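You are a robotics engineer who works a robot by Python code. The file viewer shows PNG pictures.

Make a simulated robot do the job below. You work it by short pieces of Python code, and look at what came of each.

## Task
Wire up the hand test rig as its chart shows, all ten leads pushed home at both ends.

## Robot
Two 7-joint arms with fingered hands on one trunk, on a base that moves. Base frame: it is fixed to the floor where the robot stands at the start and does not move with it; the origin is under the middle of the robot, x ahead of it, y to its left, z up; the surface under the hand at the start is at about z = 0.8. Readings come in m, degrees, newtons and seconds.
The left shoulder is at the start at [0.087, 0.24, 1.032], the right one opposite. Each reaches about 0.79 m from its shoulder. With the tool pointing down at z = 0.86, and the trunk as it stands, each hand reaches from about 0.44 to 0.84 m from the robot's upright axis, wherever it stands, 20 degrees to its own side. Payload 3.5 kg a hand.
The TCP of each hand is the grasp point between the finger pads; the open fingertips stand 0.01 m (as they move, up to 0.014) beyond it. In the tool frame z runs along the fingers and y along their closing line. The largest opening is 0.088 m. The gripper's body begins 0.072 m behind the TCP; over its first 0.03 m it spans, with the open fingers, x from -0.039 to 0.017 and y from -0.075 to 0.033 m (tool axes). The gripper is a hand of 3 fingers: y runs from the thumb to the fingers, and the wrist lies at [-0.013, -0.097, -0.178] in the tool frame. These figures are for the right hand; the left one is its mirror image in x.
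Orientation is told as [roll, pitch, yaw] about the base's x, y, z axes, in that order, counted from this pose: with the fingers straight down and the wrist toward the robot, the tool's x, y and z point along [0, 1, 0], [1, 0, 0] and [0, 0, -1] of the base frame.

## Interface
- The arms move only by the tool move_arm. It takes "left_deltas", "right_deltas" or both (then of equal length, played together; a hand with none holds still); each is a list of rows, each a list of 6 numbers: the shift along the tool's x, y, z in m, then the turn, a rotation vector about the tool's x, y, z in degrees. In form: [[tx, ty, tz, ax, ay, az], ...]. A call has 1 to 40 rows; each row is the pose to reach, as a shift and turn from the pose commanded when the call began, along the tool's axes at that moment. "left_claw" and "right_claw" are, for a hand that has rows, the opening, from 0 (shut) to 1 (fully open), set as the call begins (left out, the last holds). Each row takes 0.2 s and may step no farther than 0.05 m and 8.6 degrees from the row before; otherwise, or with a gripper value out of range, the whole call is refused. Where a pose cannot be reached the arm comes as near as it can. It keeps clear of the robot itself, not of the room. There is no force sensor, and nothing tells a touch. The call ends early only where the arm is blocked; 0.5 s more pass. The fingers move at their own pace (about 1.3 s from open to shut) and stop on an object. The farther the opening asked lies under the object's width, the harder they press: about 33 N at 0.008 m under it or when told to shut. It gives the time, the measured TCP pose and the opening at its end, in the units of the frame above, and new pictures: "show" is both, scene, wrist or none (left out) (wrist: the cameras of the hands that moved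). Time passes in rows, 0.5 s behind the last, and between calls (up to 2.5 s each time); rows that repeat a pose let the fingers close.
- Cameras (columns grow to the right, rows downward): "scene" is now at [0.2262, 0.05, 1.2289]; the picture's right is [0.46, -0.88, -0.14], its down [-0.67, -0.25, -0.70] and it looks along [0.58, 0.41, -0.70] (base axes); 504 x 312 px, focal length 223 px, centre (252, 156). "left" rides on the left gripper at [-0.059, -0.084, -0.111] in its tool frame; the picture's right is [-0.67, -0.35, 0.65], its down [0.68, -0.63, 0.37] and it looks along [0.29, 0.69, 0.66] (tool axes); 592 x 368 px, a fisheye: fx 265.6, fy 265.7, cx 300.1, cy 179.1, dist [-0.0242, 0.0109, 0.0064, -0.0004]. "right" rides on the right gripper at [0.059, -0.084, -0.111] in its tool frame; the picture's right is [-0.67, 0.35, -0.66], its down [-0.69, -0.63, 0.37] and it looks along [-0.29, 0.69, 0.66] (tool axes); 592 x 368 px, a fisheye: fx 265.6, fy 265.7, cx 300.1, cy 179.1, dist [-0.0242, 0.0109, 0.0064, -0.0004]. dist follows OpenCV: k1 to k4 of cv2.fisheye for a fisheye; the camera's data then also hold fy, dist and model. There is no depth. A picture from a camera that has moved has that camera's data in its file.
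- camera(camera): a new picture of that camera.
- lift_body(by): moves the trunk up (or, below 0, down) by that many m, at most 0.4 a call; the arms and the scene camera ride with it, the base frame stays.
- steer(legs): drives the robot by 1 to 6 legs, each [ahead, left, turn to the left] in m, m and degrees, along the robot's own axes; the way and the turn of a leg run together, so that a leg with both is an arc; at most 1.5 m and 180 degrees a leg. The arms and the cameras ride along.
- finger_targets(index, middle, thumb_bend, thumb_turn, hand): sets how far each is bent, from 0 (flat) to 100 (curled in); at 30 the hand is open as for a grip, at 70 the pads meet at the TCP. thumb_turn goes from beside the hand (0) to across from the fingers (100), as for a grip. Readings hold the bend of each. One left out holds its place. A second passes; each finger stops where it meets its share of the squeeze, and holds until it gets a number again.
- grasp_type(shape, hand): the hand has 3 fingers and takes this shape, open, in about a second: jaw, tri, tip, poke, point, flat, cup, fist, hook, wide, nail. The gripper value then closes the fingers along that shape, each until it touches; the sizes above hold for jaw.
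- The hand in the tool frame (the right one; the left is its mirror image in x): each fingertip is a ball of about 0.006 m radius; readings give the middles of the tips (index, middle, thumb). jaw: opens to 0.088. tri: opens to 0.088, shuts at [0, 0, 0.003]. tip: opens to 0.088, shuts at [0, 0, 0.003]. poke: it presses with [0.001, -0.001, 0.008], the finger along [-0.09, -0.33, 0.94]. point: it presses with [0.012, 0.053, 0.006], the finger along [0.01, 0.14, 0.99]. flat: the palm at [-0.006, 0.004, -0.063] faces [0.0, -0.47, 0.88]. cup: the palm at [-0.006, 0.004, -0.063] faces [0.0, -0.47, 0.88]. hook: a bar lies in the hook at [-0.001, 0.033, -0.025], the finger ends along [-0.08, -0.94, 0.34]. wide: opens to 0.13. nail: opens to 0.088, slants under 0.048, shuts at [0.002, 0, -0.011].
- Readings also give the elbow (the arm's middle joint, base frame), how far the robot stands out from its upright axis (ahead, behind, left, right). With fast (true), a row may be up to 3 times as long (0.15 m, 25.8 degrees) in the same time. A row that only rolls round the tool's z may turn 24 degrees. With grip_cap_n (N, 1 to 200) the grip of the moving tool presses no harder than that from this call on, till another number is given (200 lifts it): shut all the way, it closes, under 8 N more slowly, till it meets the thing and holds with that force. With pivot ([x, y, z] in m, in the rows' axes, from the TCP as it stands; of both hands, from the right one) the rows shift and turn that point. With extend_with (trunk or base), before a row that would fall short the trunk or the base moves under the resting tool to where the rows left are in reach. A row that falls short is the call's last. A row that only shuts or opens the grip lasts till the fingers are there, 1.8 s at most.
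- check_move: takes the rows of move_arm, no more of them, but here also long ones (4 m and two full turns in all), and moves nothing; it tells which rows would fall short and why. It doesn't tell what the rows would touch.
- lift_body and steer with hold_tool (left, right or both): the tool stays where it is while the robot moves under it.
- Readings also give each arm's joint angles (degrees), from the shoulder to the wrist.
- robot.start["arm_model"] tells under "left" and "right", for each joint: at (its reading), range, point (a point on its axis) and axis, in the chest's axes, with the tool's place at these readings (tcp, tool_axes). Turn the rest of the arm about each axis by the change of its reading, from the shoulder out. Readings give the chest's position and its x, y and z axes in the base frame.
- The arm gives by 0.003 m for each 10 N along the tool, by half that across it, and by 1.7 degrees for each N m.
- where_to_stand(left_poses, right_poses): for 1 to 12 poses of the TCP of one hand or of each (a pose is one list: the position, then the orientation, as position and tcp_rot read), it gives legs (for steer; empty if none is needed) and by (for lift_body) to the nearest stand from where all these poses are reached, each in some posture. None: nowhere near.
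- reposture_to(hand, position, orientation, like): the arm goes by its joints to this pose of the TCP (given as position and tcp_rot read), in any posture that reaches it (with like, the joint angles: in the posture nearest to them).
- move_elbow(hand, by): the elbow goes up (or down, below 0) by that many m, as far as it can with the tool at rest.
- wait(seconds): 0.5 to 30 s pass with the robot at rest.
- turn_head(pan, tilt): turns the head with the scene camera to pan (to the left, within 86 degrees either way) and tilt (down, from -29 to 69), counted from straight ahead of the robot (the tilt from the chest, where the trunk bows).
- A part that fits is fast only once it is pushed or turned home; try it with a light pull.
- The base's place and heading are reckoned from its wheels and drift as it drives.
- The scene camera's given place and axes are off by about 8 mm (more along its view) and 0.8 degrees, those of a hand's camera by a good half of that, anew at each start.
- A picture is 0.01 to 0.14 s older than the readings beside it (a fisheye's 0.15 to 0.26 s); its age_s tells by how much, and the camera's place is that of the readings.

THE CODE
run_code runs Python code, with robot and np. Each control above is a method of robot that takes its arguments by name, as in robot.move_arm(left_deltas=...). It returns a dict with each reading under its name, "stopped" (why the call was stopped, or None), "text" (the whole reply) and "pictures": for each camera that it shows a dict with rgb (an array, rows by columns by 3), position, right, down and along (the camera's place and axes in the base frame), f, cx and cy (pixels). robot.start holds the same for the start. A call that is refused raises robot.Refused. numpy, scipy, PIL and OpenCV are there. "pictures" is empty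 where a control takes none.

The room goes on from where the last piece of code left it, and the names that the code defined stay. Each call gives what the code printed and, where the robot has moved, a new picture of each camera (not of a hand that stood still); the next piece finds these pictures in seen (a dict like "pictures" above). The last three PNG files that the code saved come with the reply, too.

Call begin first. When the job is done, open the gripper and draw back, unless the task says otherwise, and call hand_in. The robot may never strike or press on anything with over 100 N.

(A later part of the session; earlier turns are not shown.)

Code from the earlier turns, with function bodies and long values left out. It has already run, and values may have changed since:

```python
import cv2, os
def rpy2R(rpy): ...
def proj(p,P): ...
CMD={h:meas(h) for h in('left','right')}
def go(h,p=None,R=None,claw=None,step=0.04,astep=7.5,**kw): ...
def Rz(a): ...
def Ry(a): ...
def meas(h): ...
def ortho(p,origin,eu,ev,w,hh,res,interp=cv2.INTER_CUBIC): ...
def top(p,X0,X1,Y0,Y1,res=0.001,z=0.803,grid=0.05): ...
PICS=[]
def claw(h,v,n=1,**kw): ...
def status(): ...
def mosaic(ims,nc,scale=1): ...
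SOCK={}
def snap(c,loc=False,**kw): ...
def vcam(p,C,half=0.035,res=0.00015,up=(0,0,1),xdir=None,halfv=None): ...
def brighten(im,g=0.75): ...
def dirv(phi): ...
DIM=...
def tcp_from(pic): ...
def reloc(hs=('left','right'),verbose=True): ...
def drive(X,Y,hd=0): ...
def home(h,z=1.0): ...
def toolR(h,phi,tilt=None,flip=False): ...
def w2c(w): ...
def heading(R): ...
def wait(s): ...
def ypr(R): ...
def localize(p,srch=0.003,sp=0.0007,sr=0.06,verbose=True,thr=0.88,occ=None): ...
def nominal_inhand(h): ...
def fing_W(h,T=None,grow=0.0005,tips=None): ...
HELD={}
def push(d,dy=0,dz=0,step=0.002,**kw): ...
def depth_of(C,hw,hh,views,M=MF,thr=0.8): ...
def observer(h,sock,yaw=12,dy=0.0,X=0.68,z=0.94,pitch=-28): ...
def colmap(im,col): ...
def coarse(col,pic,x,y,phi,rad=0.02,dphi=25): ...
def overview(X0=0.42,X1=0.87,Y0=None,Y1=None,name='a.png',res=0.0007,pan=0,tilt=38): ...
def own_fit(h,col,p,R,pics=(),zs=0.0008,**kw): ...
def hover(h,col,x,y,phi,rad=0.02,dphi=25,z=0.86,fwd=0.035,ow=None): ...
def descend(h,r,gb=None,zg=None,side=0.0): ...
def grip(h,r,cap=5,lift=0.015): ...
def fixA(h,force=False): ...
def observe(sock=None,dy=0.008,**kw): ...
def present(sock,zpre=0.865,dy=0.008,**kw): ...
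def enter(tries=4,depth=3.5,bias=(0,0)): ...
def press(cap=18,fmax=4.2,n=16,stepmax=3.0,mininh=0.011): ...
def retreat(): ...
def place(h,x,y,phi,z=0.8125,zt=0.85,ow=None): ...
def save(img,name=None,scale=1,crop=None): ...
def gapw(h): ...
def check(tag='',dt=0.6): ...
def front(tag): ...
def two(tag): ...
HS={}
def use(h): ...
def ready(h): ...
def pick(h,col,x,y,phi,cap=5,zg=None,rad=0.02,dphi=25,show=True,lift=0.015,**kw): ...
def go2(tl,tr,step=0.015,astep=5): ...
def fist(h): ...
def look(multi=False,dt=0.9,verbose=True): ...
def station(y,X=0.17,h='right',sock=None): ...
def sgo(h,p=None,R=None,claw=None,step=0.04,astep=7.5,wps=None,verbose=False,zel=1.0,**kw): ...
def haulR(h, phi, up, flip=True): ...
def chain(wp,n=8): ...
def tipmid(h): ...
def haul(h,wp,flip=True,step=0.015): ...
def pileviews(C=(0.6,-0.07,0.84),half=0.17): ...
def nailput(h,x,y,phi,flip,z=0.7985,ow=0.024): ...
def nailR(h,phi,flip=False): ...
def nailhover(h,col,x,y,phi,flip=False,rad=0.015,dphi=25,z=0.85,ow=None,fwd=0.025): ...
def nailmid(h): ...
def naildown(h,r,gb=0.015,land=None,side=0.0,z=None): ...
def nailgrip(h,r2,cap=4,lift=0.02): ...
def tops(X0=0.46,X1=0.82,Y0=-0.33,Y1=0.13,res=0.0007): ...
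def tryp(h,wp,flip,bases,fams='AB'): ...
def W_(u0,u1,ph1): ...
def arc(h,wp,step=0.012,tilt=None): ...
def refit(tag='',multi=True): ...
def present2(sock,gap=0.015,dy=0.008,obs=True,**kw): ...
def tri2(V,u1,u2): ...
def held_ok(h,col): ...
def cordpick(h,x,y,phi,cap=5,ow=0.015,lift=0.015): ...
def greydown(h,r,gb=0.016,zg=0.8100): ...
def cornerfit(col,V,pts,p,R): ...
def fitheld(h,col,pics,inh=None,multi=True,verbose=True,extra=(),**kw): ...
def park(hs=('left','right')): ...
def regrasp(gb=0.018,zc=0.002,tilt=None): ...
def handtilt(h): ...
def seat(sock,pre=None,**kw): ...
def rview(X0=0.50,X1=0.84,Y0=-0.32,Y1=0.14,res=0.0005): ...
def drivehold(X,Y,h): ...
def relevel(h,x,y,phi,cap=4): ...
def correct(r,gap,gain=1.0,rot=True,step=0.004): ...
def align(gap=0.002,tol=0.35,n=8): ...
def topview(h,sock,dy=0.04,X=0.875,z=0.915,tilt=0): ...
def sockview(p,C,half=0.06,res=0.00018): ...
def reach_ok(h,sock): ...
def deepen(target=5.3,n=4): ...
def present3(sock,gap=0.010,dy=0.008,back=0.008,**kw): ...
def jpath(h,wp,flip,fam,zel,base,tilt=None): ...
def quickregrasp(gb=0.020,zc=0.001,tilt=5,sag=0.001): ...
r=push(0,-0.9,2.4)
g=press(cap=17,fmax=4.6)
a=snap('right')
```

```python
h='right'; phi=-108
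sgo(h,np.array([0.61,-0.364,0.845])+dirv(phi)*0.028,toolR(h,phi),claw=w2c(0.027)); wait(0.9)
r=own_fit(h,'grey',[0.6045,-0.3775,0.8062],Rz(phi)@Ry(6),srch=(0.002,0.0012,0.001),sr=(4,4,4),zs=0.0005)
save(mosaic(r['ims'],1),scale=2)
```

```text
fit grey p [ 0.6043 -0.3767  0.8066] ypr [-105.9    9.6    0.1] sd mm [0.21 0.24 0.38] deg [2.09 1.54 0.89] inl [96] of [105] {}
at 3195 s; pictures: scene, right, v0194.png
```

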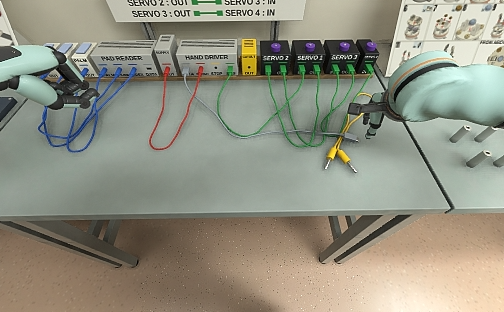

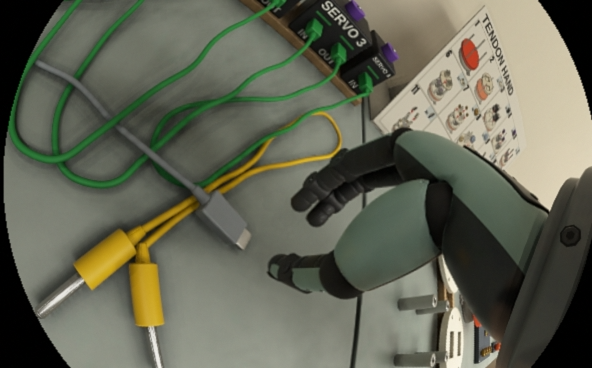

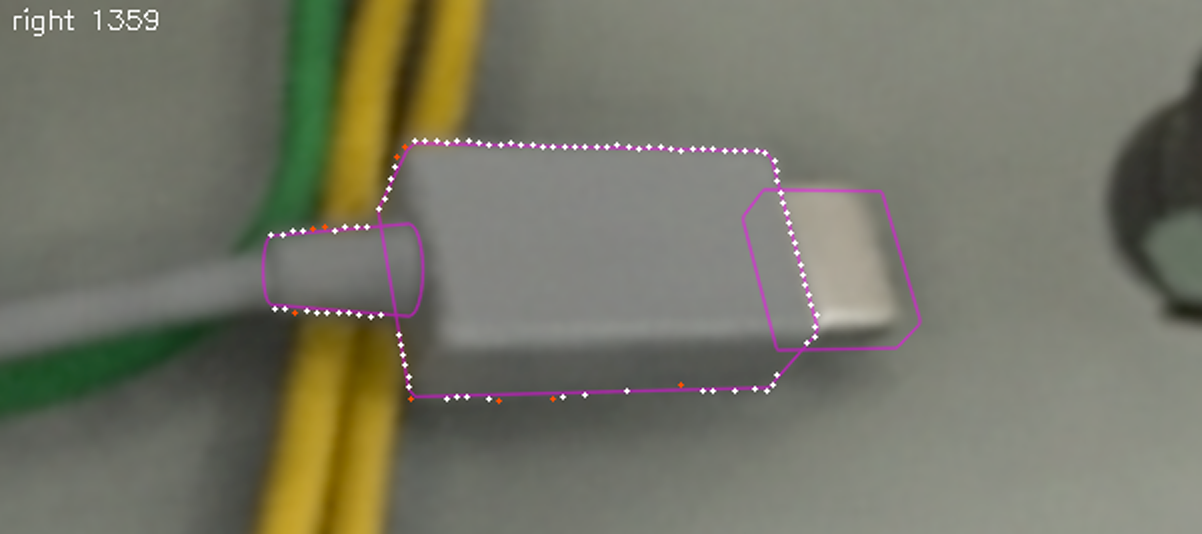

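```python
phi=heading(r['R']); R=toolR(h,phi,tilt=-5); gp=r['p']-r['R'][:,0]*0.013; gp[2]=0.8122
sgo(h,gp+[0,0,0.022],R,step=0.015); wait(0.4); go(h,gp+[0,0,0.006],None,step=0.006,verbose=False); wait(0.7)
r2=own_fit(h,'grey',r['p'],r['R'],srch=(0.002,0.0012,0.001),sr=(3,3,4),zs=0.0004)
d=r2['p']-r2['R'][:,0]*0.013-r2['T'][0]; d[2]=0; print(d*1e3)
if np.linalg.norm(d)>0.004: d*=0
go(h,np.r_[(CMD[h][0]+0.8*d)[:2],0.8118],None,step=0.002,verbose=False); wait(0.5); print(meas(h)[0])
f=grip(h,r2,cap=4,lift=0.015); HS[h]=dict(HELD); held_ok(h,'grey')
save(mosaic(r2['ims']+f['ims'],2))
```

```text
fit grey p [ 0.6041 -0.3767  0.8068] ypr [-105.3   10.1    1.5] sd mm [0.28 0.3  0.37] deg [2.14 1.31 0.85] inl [73] of [78] {}
[-1.85    0.1686  0.    ]
[ 0.609  -0.3652  0.8123]
w 0.0115 [[0.0069, 0.0115, 0.0028], [-0.0069, 0.0121, 0.0031], [-0.0001, -0.0146, 0.003]] inh [-13.   -0.8   4.7] ypr [-108.1   11.3   -0.1] inl [23] [30]
gap 26.4
at 3204 s; pictures: scene, right, v0195.png
```

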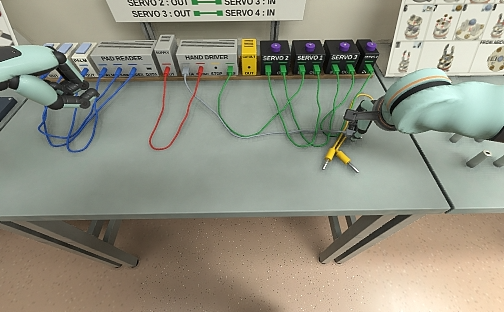

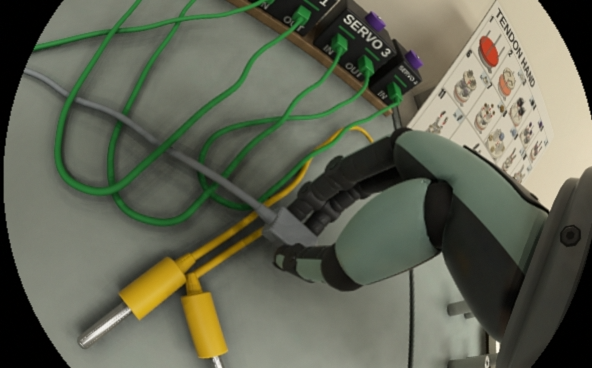

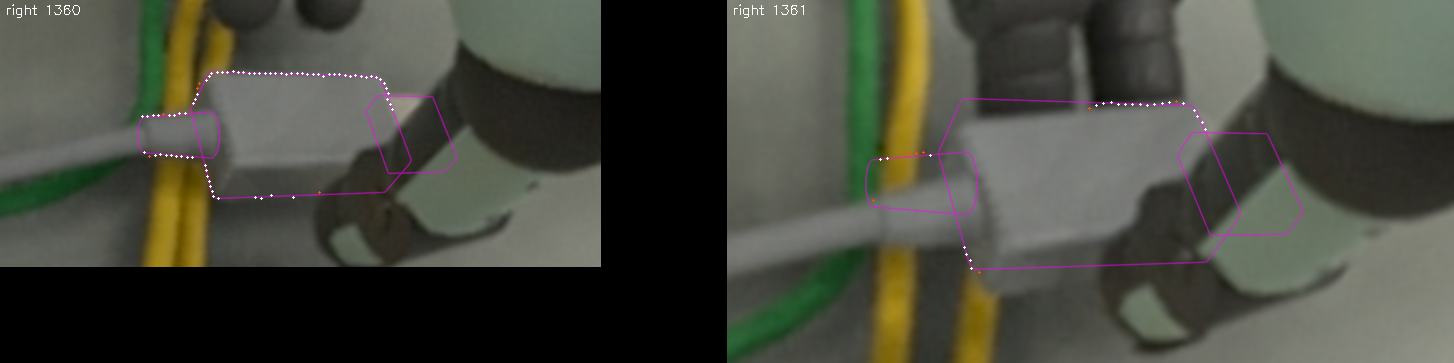

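```python
arc(h,[(0.58,-0.35,0.834,-108),(0.535,-0.31,0.834,-112)],step=0.01,tilt=-3); wait(0.4); held_ok(h,'grey'); i1=tops(0.42,0.87,-0.50,0.15); a1=snap(h)
arc(h,[(0.505,-0.26,0.828,-115),(0.495,-0.20,0.826,-115)],step=0.01,tilt=-3); wait(0.4); held_ok(h,'grey'); a2=snap(h)
save(mosaic([a1['rgb'],a2['rgb']],2)); save(tops(0.42,0.87,-0.50,0.15)); status()
```

```text
gap 26.4
gap 26.4
left [0.5092 0.1053 1.0009] [ -0.  -15.  -24.6] cmderr [ 0.5  1.2 -0.5] w 0.0808 fist q [105.7, 108.5, -69.1, 138.8, 96.2, -55.3, 59.5] elb [0.201 0.393 1.14 ]
right [ 0.4958 -0.2015  0.8253] [  2.9  -0.1 -25. ] cmderr [ 0.8 -1.5 -0.7] w 0.0115 tri q [108.8, 48.0, -90.4, 129.5, 98.3, -117.8, 172.5] elb [ 0.43  -0.454  1.086]
base [ 0.0338 -0.1182 -0.353 ] chest [ 0.0907 -0.1189  1.0358] t 3210.9
at 3211 s; pictures: scene, right, v0196.png, v0197.png
```

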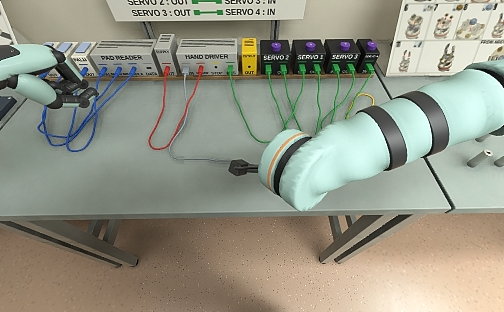

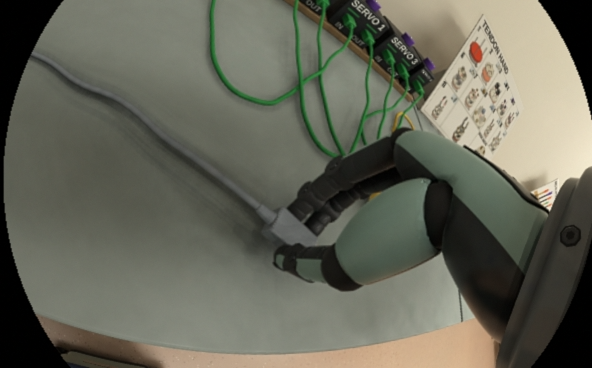

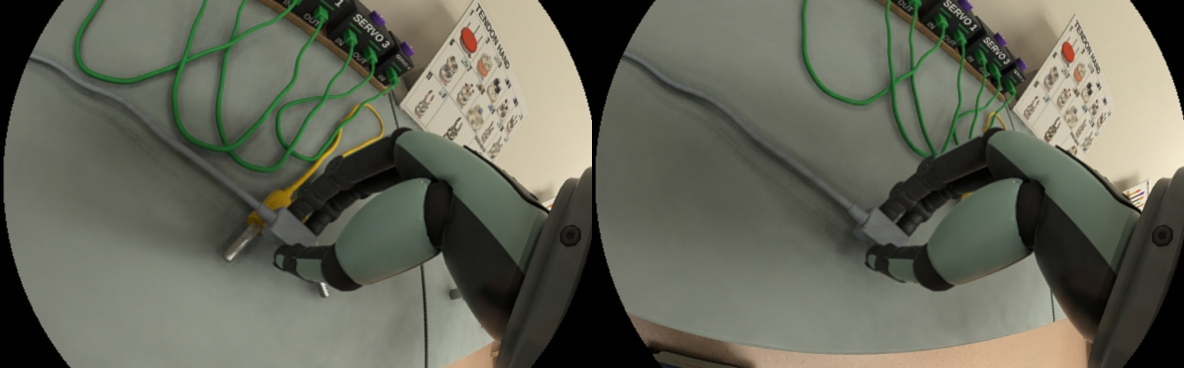

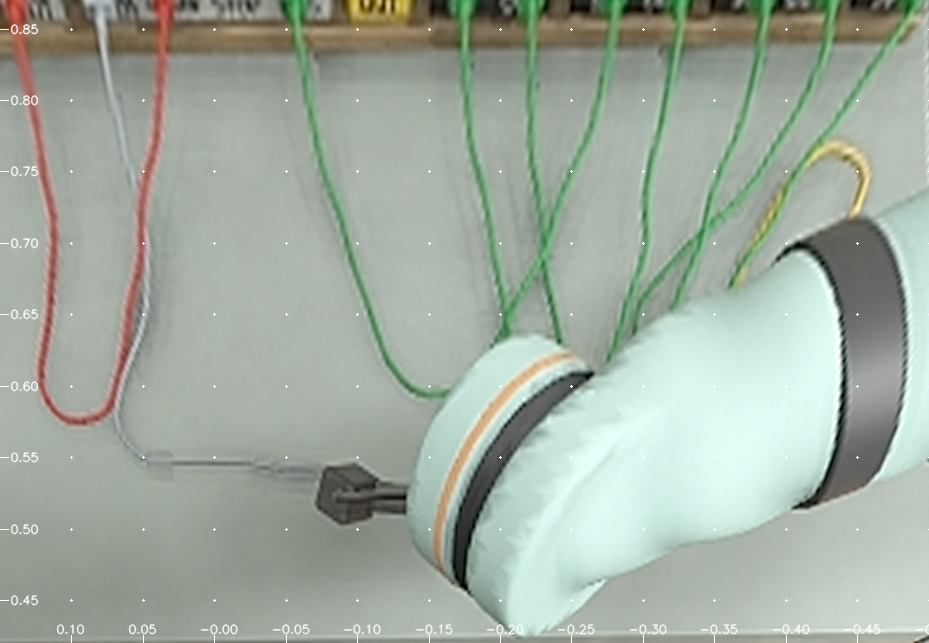

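```python
arc(h,[(0.53,-0.19,0.845,-100),(0.63,-0.145,0.87,-70),(0.72,-0.06,0.885,-35)],step=0.012,tilt=0); wait(0.4); held_ok(h,'grey')
drivehold(0.14,0.20,'right'); held_ok(h,'grey')
arc(h,[(0.765,0.04,0.885,-10),(0.765,0.18,0.875,10),(0.74,0.175,0.84,10)],step=0.012,tilt=2); wait(0.6); held_ok(h,'grey'); a=snap(h)
save(brighten(vcam(a,a['tcp'][h][0],0.045,0.00012)['rgb'])); save(tops(0.42,0.87,-0.15,0.45)); status()
```

```text
gap 26.4
gap 26.4
gap 26.4
left [0.6155 0.4158 1.0011] [ -0.  -15.  -24.6] cmderr [ 0.9 -0.3 -1.2] w 0.0808 fist q [104.9, 108.2, -69.7, 138.9, 94.9, -54.6, 59.8] elb [0.305 0.707 1.143]
right [0.7411 0.1763 0.8416] [-2.1  0.2 99.7] cmderr [1.1 1.3 1.6] w 0.0116 tri q [103.5, 40.6, -83.7, 68.1, 147.6, -69.8, -43.8] elb [ 0.546 -0.111  1.059]
base [ 0.1405  0.1873 -0.153 ] chest [0.1983 0.1924 1.0404] t 3232.5
at 3233 s; pictures: scene, right, left, v0198.png, v0199.png
```

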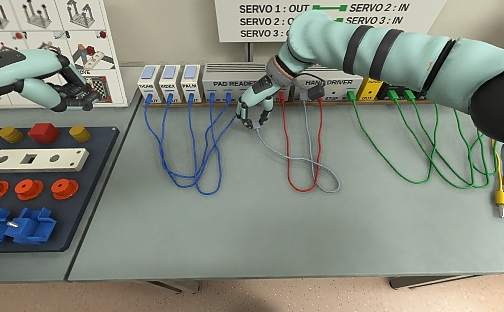

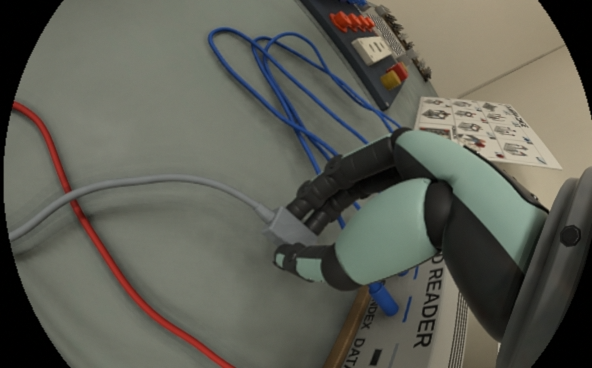

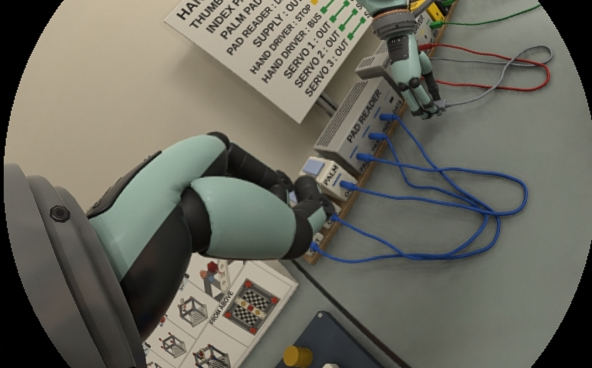

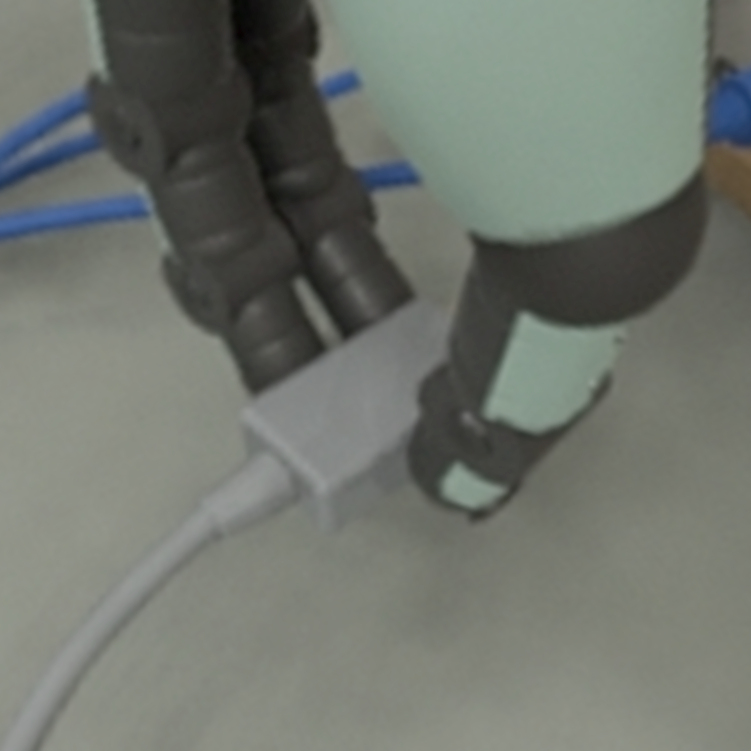

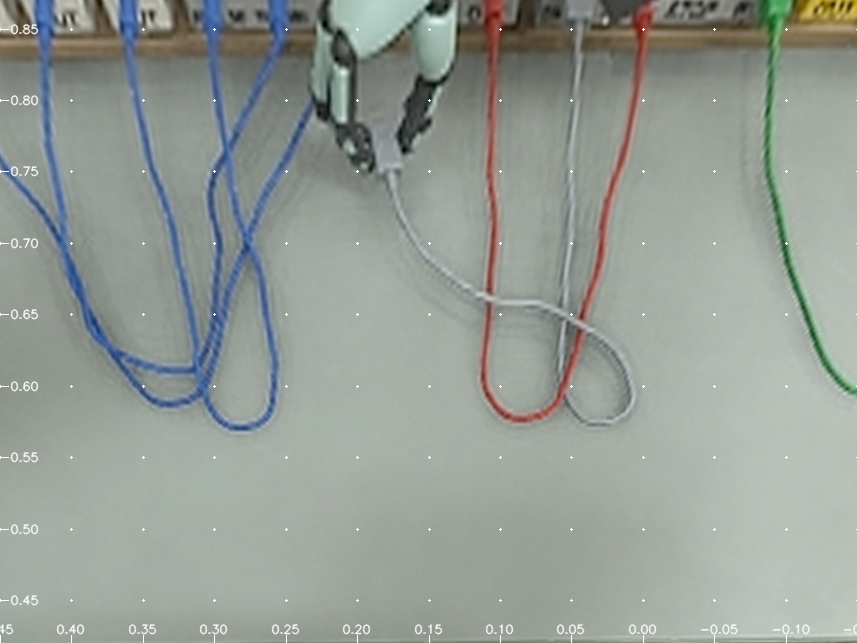

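```python
arc(h,[(0.805,0.172,0.85,0),(0.765,0.168,0.83,0)],step=0.01,tilt=2); held_ok(h,'grey')
go(h,[0.76,0.168,0.8125],None,step=0.005,verbose=False); wait(0.4); claw(h,w2c(0.027),n=3,verbose=False); wait(0.5)
go(h,[0.77,0.168,0.87],None,step=0.012,verbose=False); HELD.clear(); HS.clear()
sgo('right',[0.72,0.10,0.93],None)
station(0.21,X=0.168,h='left'); sgo('left',*home('left'))
sgo(h,[0.785,0.168,0.85],toolR(h,0)); wait(0.9); a=snap(h)
save(brighten(top(a,0.70,0.82,0.11,0.23,res=0.00017,z=0.8107,grid=0.01)))
```

```text
gap 26.4
loc left 1368 n 27 / 27 face 14 med 0.03 d mm [ 4.2  5.9 -0.1] deg [-0.01 -0.09 -0.17] sd [0.09 0.21 0.18]
reloc: base [ 0.1654  0.215  -0.553 ] -> [ 0.1694  0.2223 -0.7194]
at 3250 s; pictures: scene, right, left, v0200.png
```

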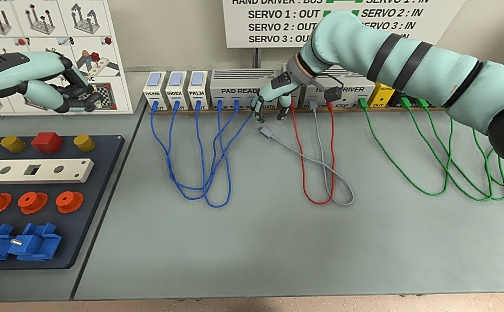

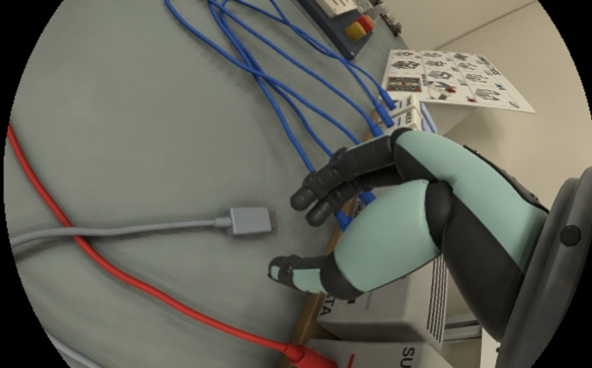

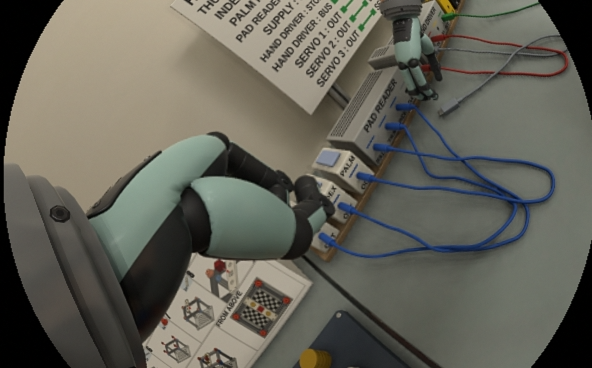

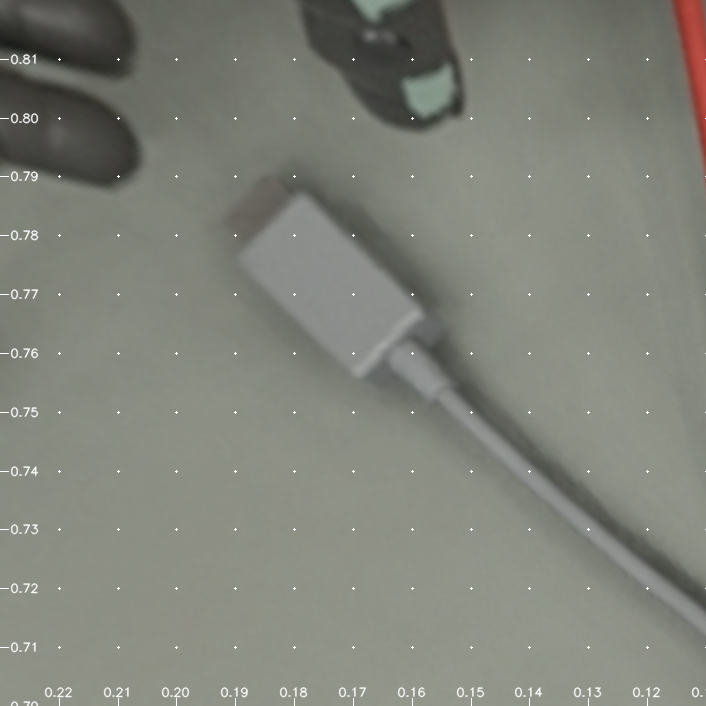

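```python
sgo('right',[0.72,0.08,0.94],None); park(('right',)); fist('right')
station(0.075,X=0.168,h='right'); sgo('right',*home('right'))
h='left'; ready(h); phi=44
sgo(h,[0.76,0.20,0.92],toolR(h,phi)); sgo(h,np.array([0.771,0.174,0.848])+dirv(phi)*0.028,toolR(h,phi),claw=w2c(0.027)); wait(0.9)
r=own_fit(h,'grey',[0.7815,0.184,0.806],Rz(phi),srch=(0.002,0.0012,0.001),sr=(3,3,4),zs=0.0004)
save(mosaic(r['ims'],1),scale=2)
```

```text
loc right 1370 n 61 / 61 face 22 med 0.05 d mm [0.2 0.1 0.1] deg [ 0.01  0.03 -0.1 ] sd [0.05 0.12 0.11]
reloc: base [ 0.1705  0.0749 -0.2194] -> [ 0.1708  0.0757 -0.3203]
fit grey p [0.7819 0.1866 0.8061] ypr [44.7  1.2  0.4] sd mm [0.23 0.15 0.35] deg [2.36 1.83 0.98] inl [108] of [121] {}
at 3270 s; pictures: scene, right, left, v0201.png
```

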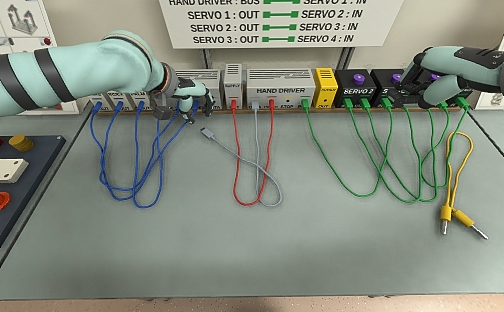

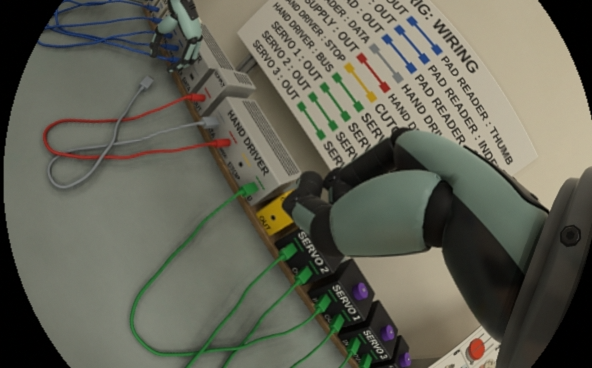

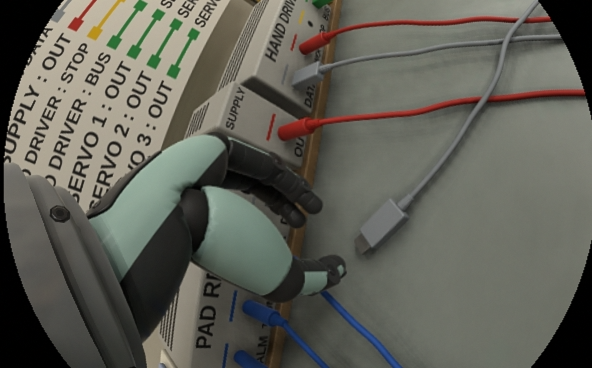

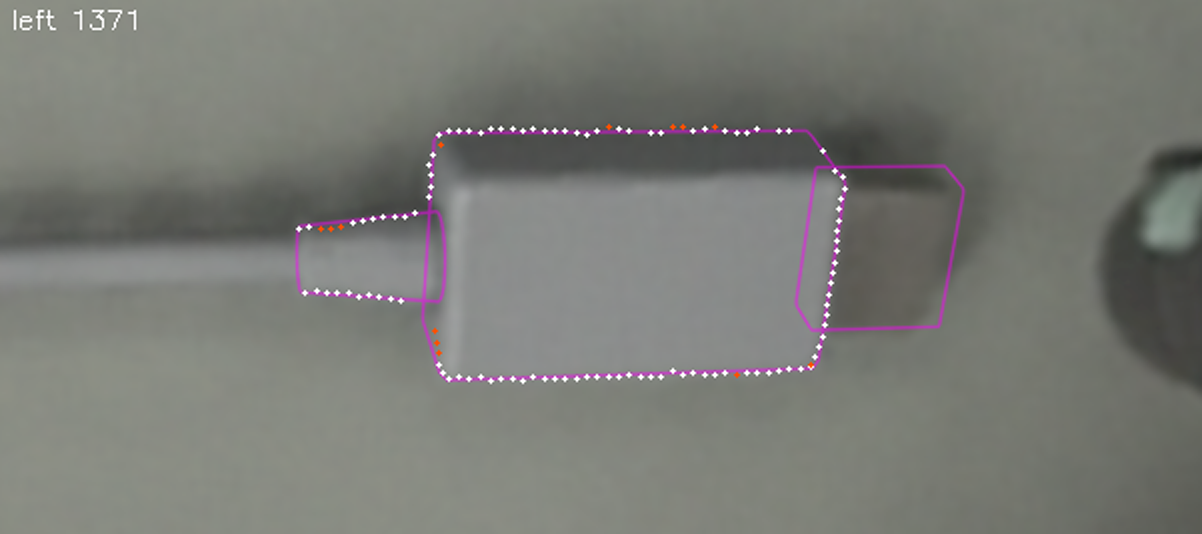

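```python
r2=greydown(h,r,gb=0.017); f=grip(h,r2,cap=4,lift=0.012); HS[h]=dict(HELD); held_ok(h,'grey')
arc(h,[(0.78,0.172,0.84,20),(0.80,0.1643,0.845,0)],step=0.01); held_ok(h,'grey')
HELD['sock']='rDATA'; fixA('right'); observe('rDATA',dy=0.008); r=look(multi=True)
save(mosaic(f['ims']+r2['ims']+r['ims'],2))
```

```text
fit grey p [0.7825 0.1858 0.8063] ypr [44.   1.1 -1.5] sd mm [0.37 0.18 0.36] deg [2.04 1.31 0.81] inl [76] of [81] {}
xy error mm [1.7 0.7 0. ]
w 0.0127 [[-0.0079, 0.0096, 0.0038], [0.0076, 0.0113, 0.0031], [-0.0007, -0.0155, 0.002]] inh [15.4  2.   6.4] ypr [44.1  2.  -0.2] inl [16] [24]
gap 25.9
gap 25.9
tip [-26.84  -1.18  -0.42] ypr [-1.   7.1  3. ] gap 37.1 inh [15.  -0.6  5.8] hand-cmd [-2.4 -1.5  1.6] inl [15, 44] [29, 53] loc 24 48 w 0.0126
at 3286 s; pictures: scene, right, left, v0202.png
```

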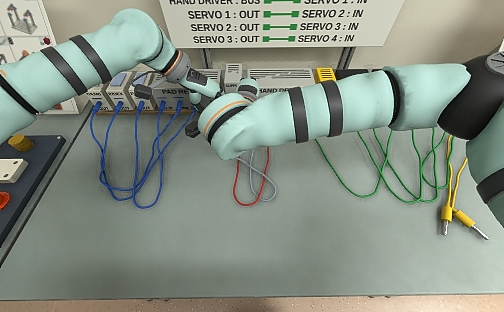

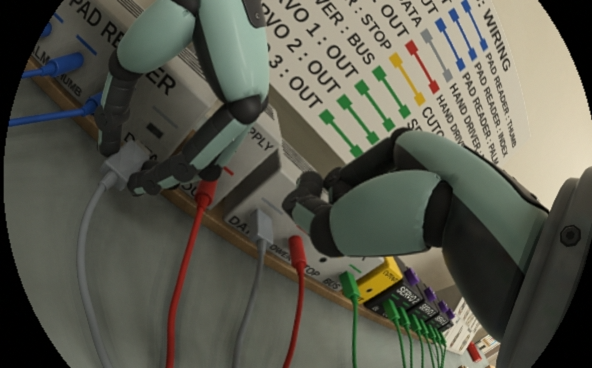

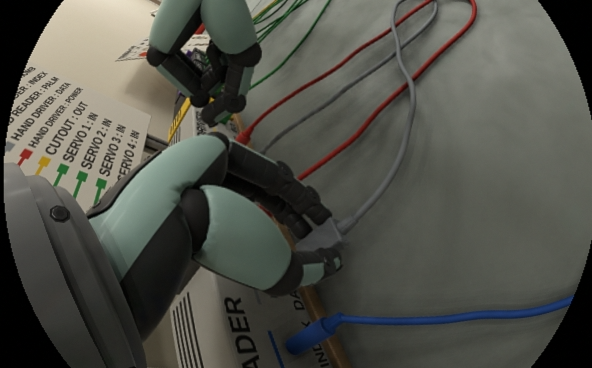

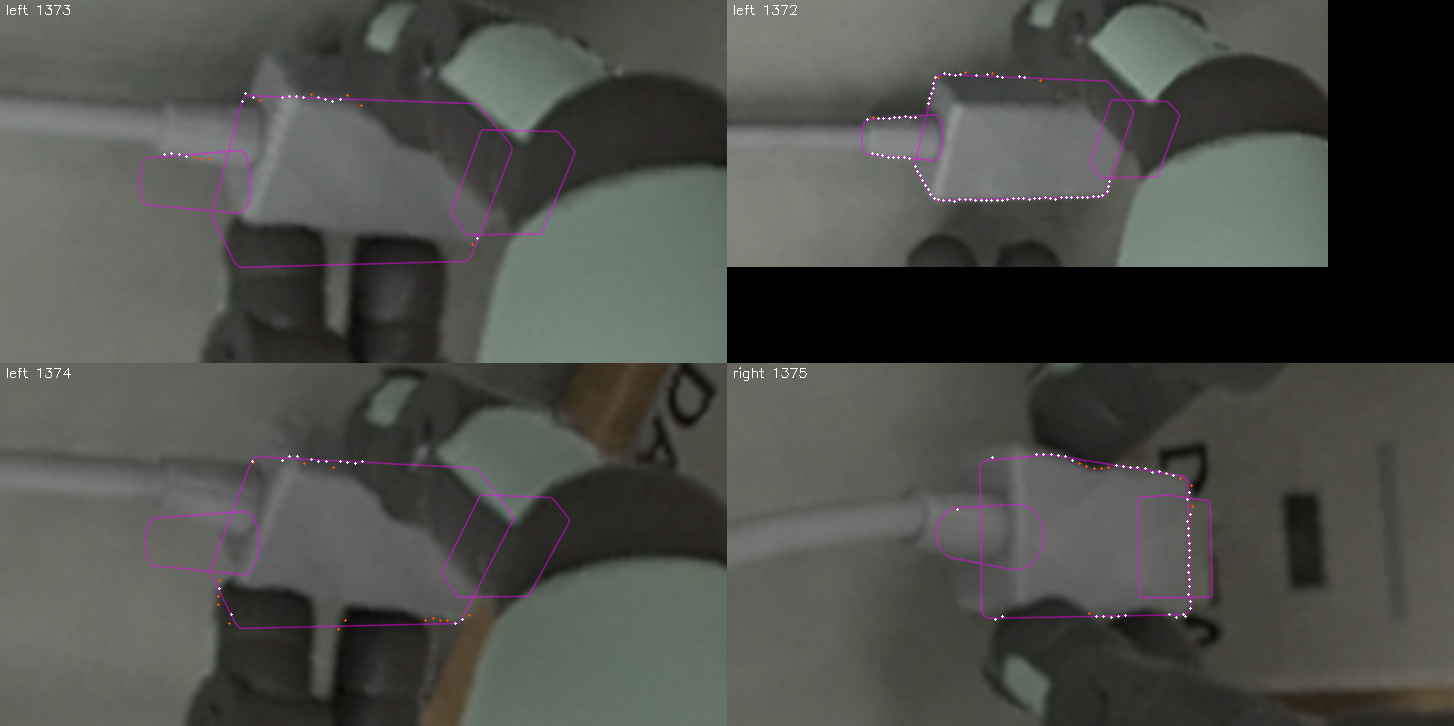

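```python
a,b=HELD['pics']; C=r['p']-[0.015,0,0]
V=[vcam(q,C,0.03,0.00009,xdir=[1,0,0],halfv=0.02) for q in (a,b)]
def stretch(v):
    g=v['f32'].mean(2); lo,hi=np.percentile(g,[2,99]); return np.clip((v['f32']-lo)/(hi-lo)*255,0,255).astype(np.uint8)
save(mosaic([stretch(v) for v in V],2))
```

```text
at 3286 s; pictures: v0203.png
```

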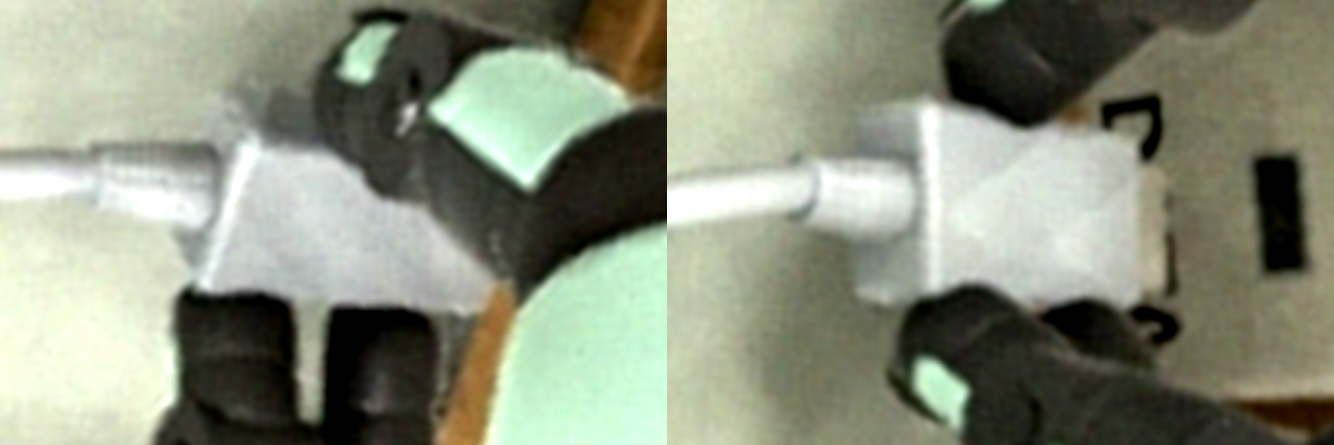

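```python
pts=[{'rlt':(247,140),'rrt':(200,292),'rlb':(228,90),'frt':(472,314),'rrb':(170,235)},{'rlt':(263,98),'rlb':(191,106),'rrb':(191,303),'flt':(473,135),'frt':(473,306)}]
p,R=cornerfit('grey',V,pts,r['p'],r['R']); print(p,ypr(R))
T=tcp_from(a); HELD['inh']=(T[1].T@(p-T[0]),T[1].T@R); r=look(); save(mosaic(r['ims'],2))
```

```text
res px [ 4.  2. -3.  5. -8. -8.  8.  1. -0. -2.  5.  1. -3.  6. -3. -7. -1.  4.  2. -0.]
[0.8151 0.1631 0.8407] [-4.6412 -1.4215  1.4605]
tip [-25.22  -2.02   0.86] ypr [-4.6 -2.8  0.9] gap 35.5 inh [16.6 -0.4  6.4] hand-cmd [-2.5 -1.5  1.6] inl [40, 73] [58, 85] loc 24 48 w 0.0126
at 3286 s; pictures: scene, v0204.png
```

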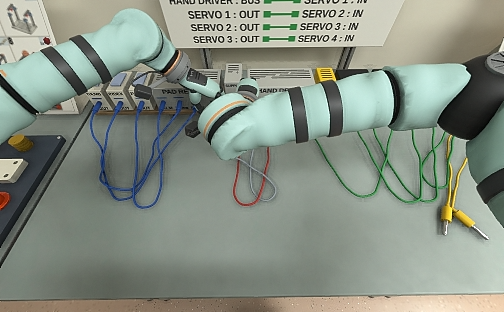

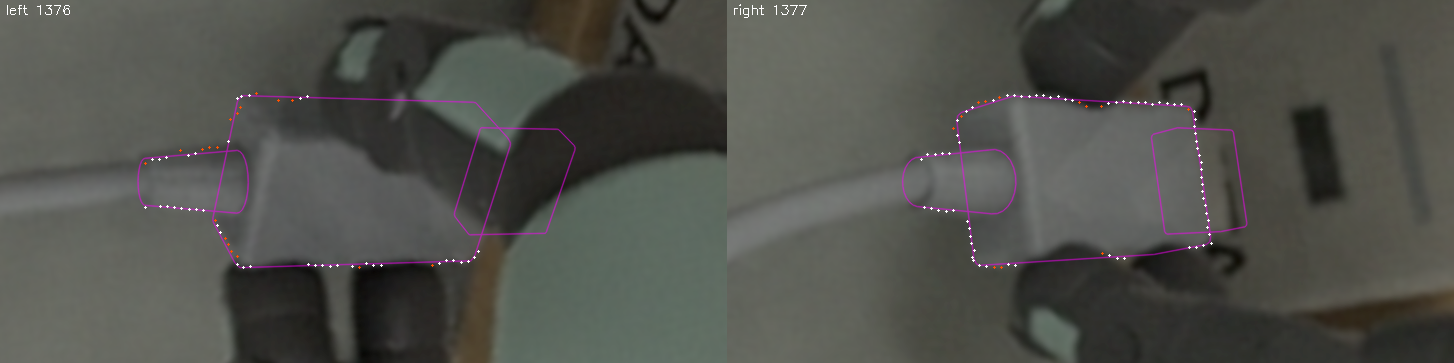

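```python
correct(r,0.008); r=look(); i0=r['ims']
ok=enter(tries=2,depth=4.5,bias=(0,0.6)); print(ok,handtilt('left'))
save(mosaic(i0+HELD['r']['ims'],2))
```

```text
tip [-6.48 -0.46 -0.65] ypr [ 1.4 -0.5 -1.6] gap 16.8 inh [16.7 -0.4  6.9] hand-cmd [-1.1 -2.3  1.2] inl [56, 56] [60, 77] loc 27 46 w 0.0122
tip [-2.01  0.54 -0.1 ] ypr [ 0.4 -0.7  0.6] gap 12.3 inh [16.4 -0.6  6.5] hand-cmd [-0.7 -1.9  0.9] inl [45, 56] [56, 76] loc 24 46 w 0.0121
tip [-2.45 -0.03  0.13] ypr [ 0.4 -0.7  0.3] gap 12.8 inh [16.4 -0.6  6.5] hand-cmd [-1.2 -2.1  1. ] inl [50, 54] [64, 75] loc 24 45 w 0.0121
tip [1.81 1.77 1.21] ypr [ 1.9 -0.7  3.3] gap 8.5 inh [12.3 -2.2  6.5] hand-cmd [-0.7 -1.9  1.6] inl [50, 39] [58, 58] loc 26 48 w 0.0076
not in; back off
tip [-7.06  1.48  0.84] ypr [-0.2  0.7  6.7] gap 17.4 inh [12.8 -2.2  6.7] hand-cmd [-1.6 -1.9  1.7] inl [39, 45] [54, 57] loc 25 46 w 0.0075
tip [-2.16  0.14 -0.9 ] ypr [ 1.5 -0.3  0.9] gap 12.5 inh [12.3 -2.5  6.6] hand-cmd [-1.2 -2.3  0.7] inl [36, 46] [57, 52] loc 24 49 w 0.0072
tip [-1.5  -2.31  0.14] ypr [-3.  -0.2 -3.2] gap 11.8 inh [12.4 -1.1  7. ] hand-cmd [-0.9 -2.6  1.2] inl [38, 45] [55, 59] loc 25 48 w 0.0072
tip [-2.01 -0.67  0.17] ypr [-0.9  0.2  0. ] gap 12.3 inh [12.2 -0.9  6.9] hand-cmd [-0.7 -2.9  1.4] inl [36, 47] [51, 55] loc 28 48 w 0.0071
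tip [-2.88  2.69 -0.61] ypr [2.4 2.6 1.3] gap 13.2 inh [12.4 -2.4  7.7] hand-cmd [-1.7 -2.1  2. ] inl [42, 38] [51, 55] loc 28 49 w 0.0041
tip [-1.55 -0.82 -0.7 ] ypr [-1.5  0.2 -0.7] gap 11.8 inh [12.4 -1.9  8.1] hand-cmd [-1.2 -2.1  1.7] inl [32, 41] [48, 56] loc 26 48 w 0.0041
tip [-2.09 -1.19 -0.68] ypr [-3.4  0.6  2.3] gap 12.4 inh [12.2 -0.7  8.5] hand-cmd [-1.3 -1.2  1.7] inl [31, 44] [52, 56] loc 26 48 w 0.0045
tip [-2.07  0.59  0.05] ypr [ 2.1 -0.9 -0.1] gap 12.4 inh [12.  -2.1  8.2] hand-cmd [-0.8 -2.   1.7] inl [34, 44] [44, 54] loc 32 49 w 0.0047
tip [-1.78  0.1  -0.02] ypr [ 0.  -0.2 -1.3] gap 12.1 inh [11.9 -1.9  8.2] hand-cmd [-0.6 -1.9  1.5] inl [29, 45] [48, 56] loc 29 49 w 0.0047
tip [2.31 0.16 0.9 ] ypr [0.4 2.  0.4] gap 8.0 inh [10.2 -1.6  7.8] hand-cmd [-2.1 -1.4  1.9] inl [43, 39] [59, 54] loc 30 51 w 0.0066
True 3.6522562380551844
at 3311 s; pictures: scene, left, v0205.png
```

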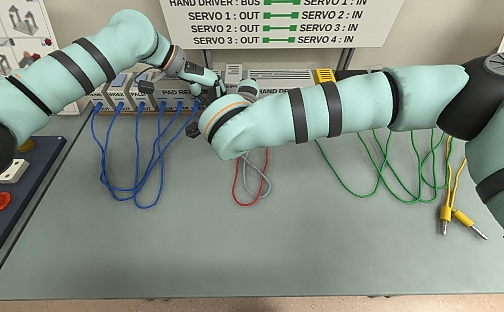

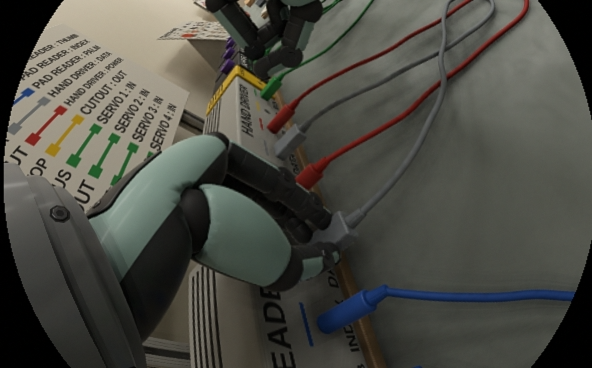

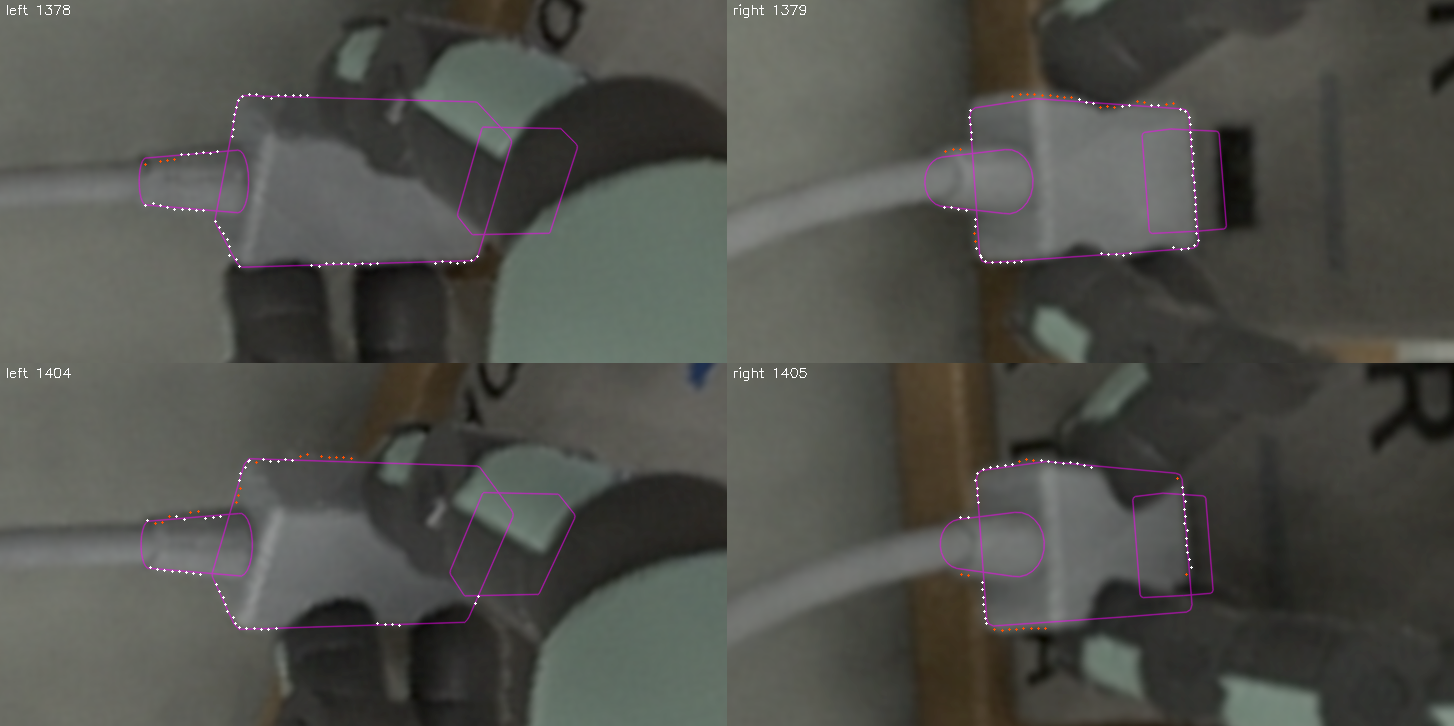

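```python
ims=[]
for pid in (1375,1377,1379):
    q=[p for p in PICS if p['id']==pid][0]
    s=SOCK['rDATA']; res=0.00005; im=ortho(q,s+[0,0.015,0.012],[0,-1,0],[0,0,-1],600,480,res)
    g=im.astype(float).mean(2); lo,hi=np.percentile(g,[1,99]); im=np.clip((im-lo)/(hi-lo)*255,0,255).astype(np.uint8).copy()
    m=g<lo+0.45*(np.median(g)-lo); n,lab,st,cen=cv2.connectedComponentsWithStats(m.astype(np.uint8)); k=lab[240,300]
    if k: print(pid,'centre y,z mm',((300-cen[k][0])*res*1e3).round(2),((240-cen[k][1])*res*1e3).round(2),'size',st[k,2:4]*res*1e3)
    cv2.drawMarker(im,(300,240),(255,255,0),cv2.MARKER_CROSS,20); ims.append(im)
save(mosaic(ims[:2],2))
```

```text
1375 centre y,z mm 0.13 -0.22 size [13.35  5.7 ]
1377 centre y,z mm 0.12 -0.21 size [13.4   5.65]
1379 centre y,z mm -0.09 -0.36 size [13.25  5.65]
at 3311 s; pictures: v0206.png
```

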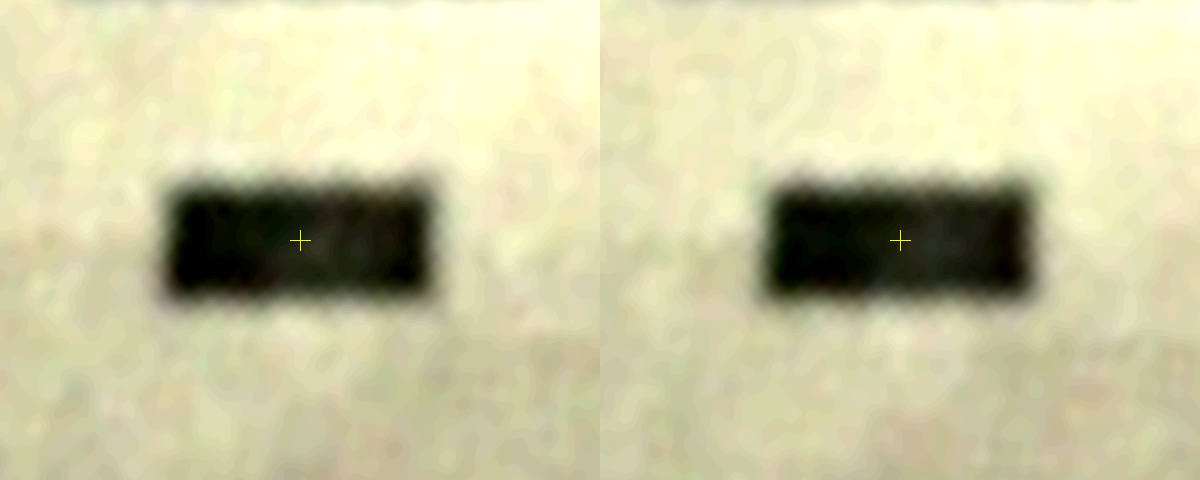

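```python
r=push(-1.5,0,-1.3); 
r=push(3.0,-0.5*r['e'][1],-0.6*(r['e'][2]+0.2))
save(mosaic(HELD['r']['ims'],2))
```

```text
tip [2.03 2.23 1.44] ypr [ 3.  -3.2  3.5] gap 8.2 inh [11.3 -3.4  6.9] hand-cmd [-1.7 -1.9  2. ] inl [49, 46] [55, 66] loc 31 50 w 0.0061
tip [1.73 0.67 0.72] ypr [ 2.9 -6.3  5.3] gap 8.5 inh [ 8.8 -3.1  7.7] hand-cmd [-2.6 -1.6  2.6] inl [50, 37] [61, 44] loc 31 52 w 0.0069
at 3314 s; pictures: scene, v0207.png
```

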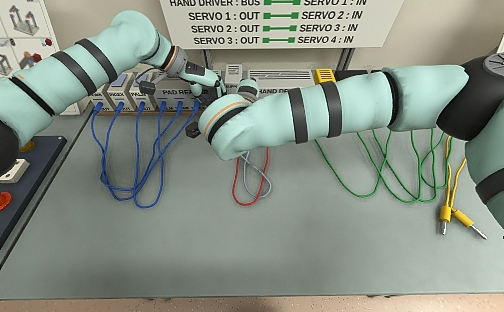

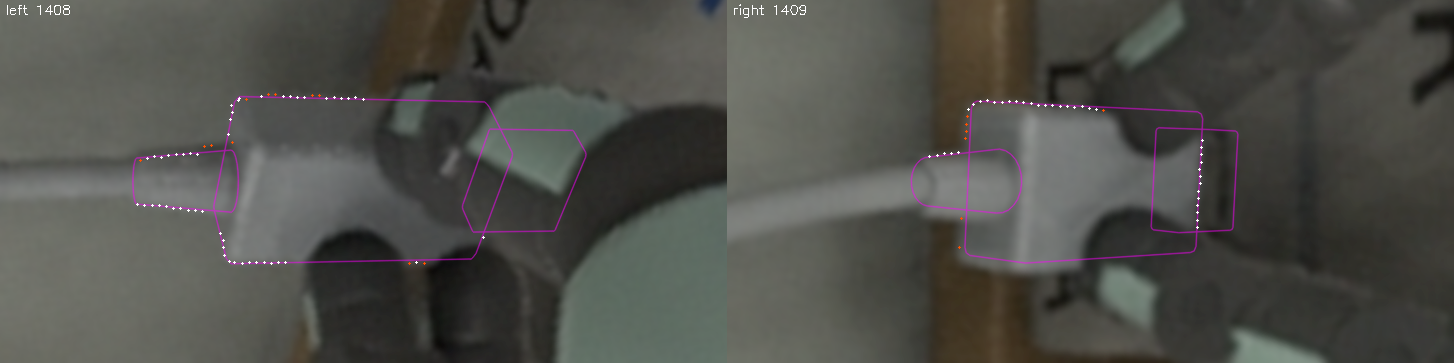

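```python
a,b=HELD['pics']
V=[vcam(q,SOCK['rDATA']-[0.02,0,0],0.03,0.00009,xdir=[1,0,0],halfv=0.02) for q in (a,b)]
v=vcam(b,SOCK['rDATA']-[0.003,0,0],0.012,0.00004,up=(0,0,1)); im=stretch(v).copy()
s=SOCK['rDATA']+[0,0.0001,-0.0002]; P=np.array([s+[0,i*0.00665,j*0.00283] for i,j in ((1,1),(1,-1),(-1,-1),(-1,1))])
cv2.polylines(im,[proj(v,P).round().astype(np.int32)],True,(255,255,0),1)
save(mosaic([stretch(v_) for v_ in V],2)); save(im)
```

```text
at 3314 s; pictures: v0208.png, v0209.png
```

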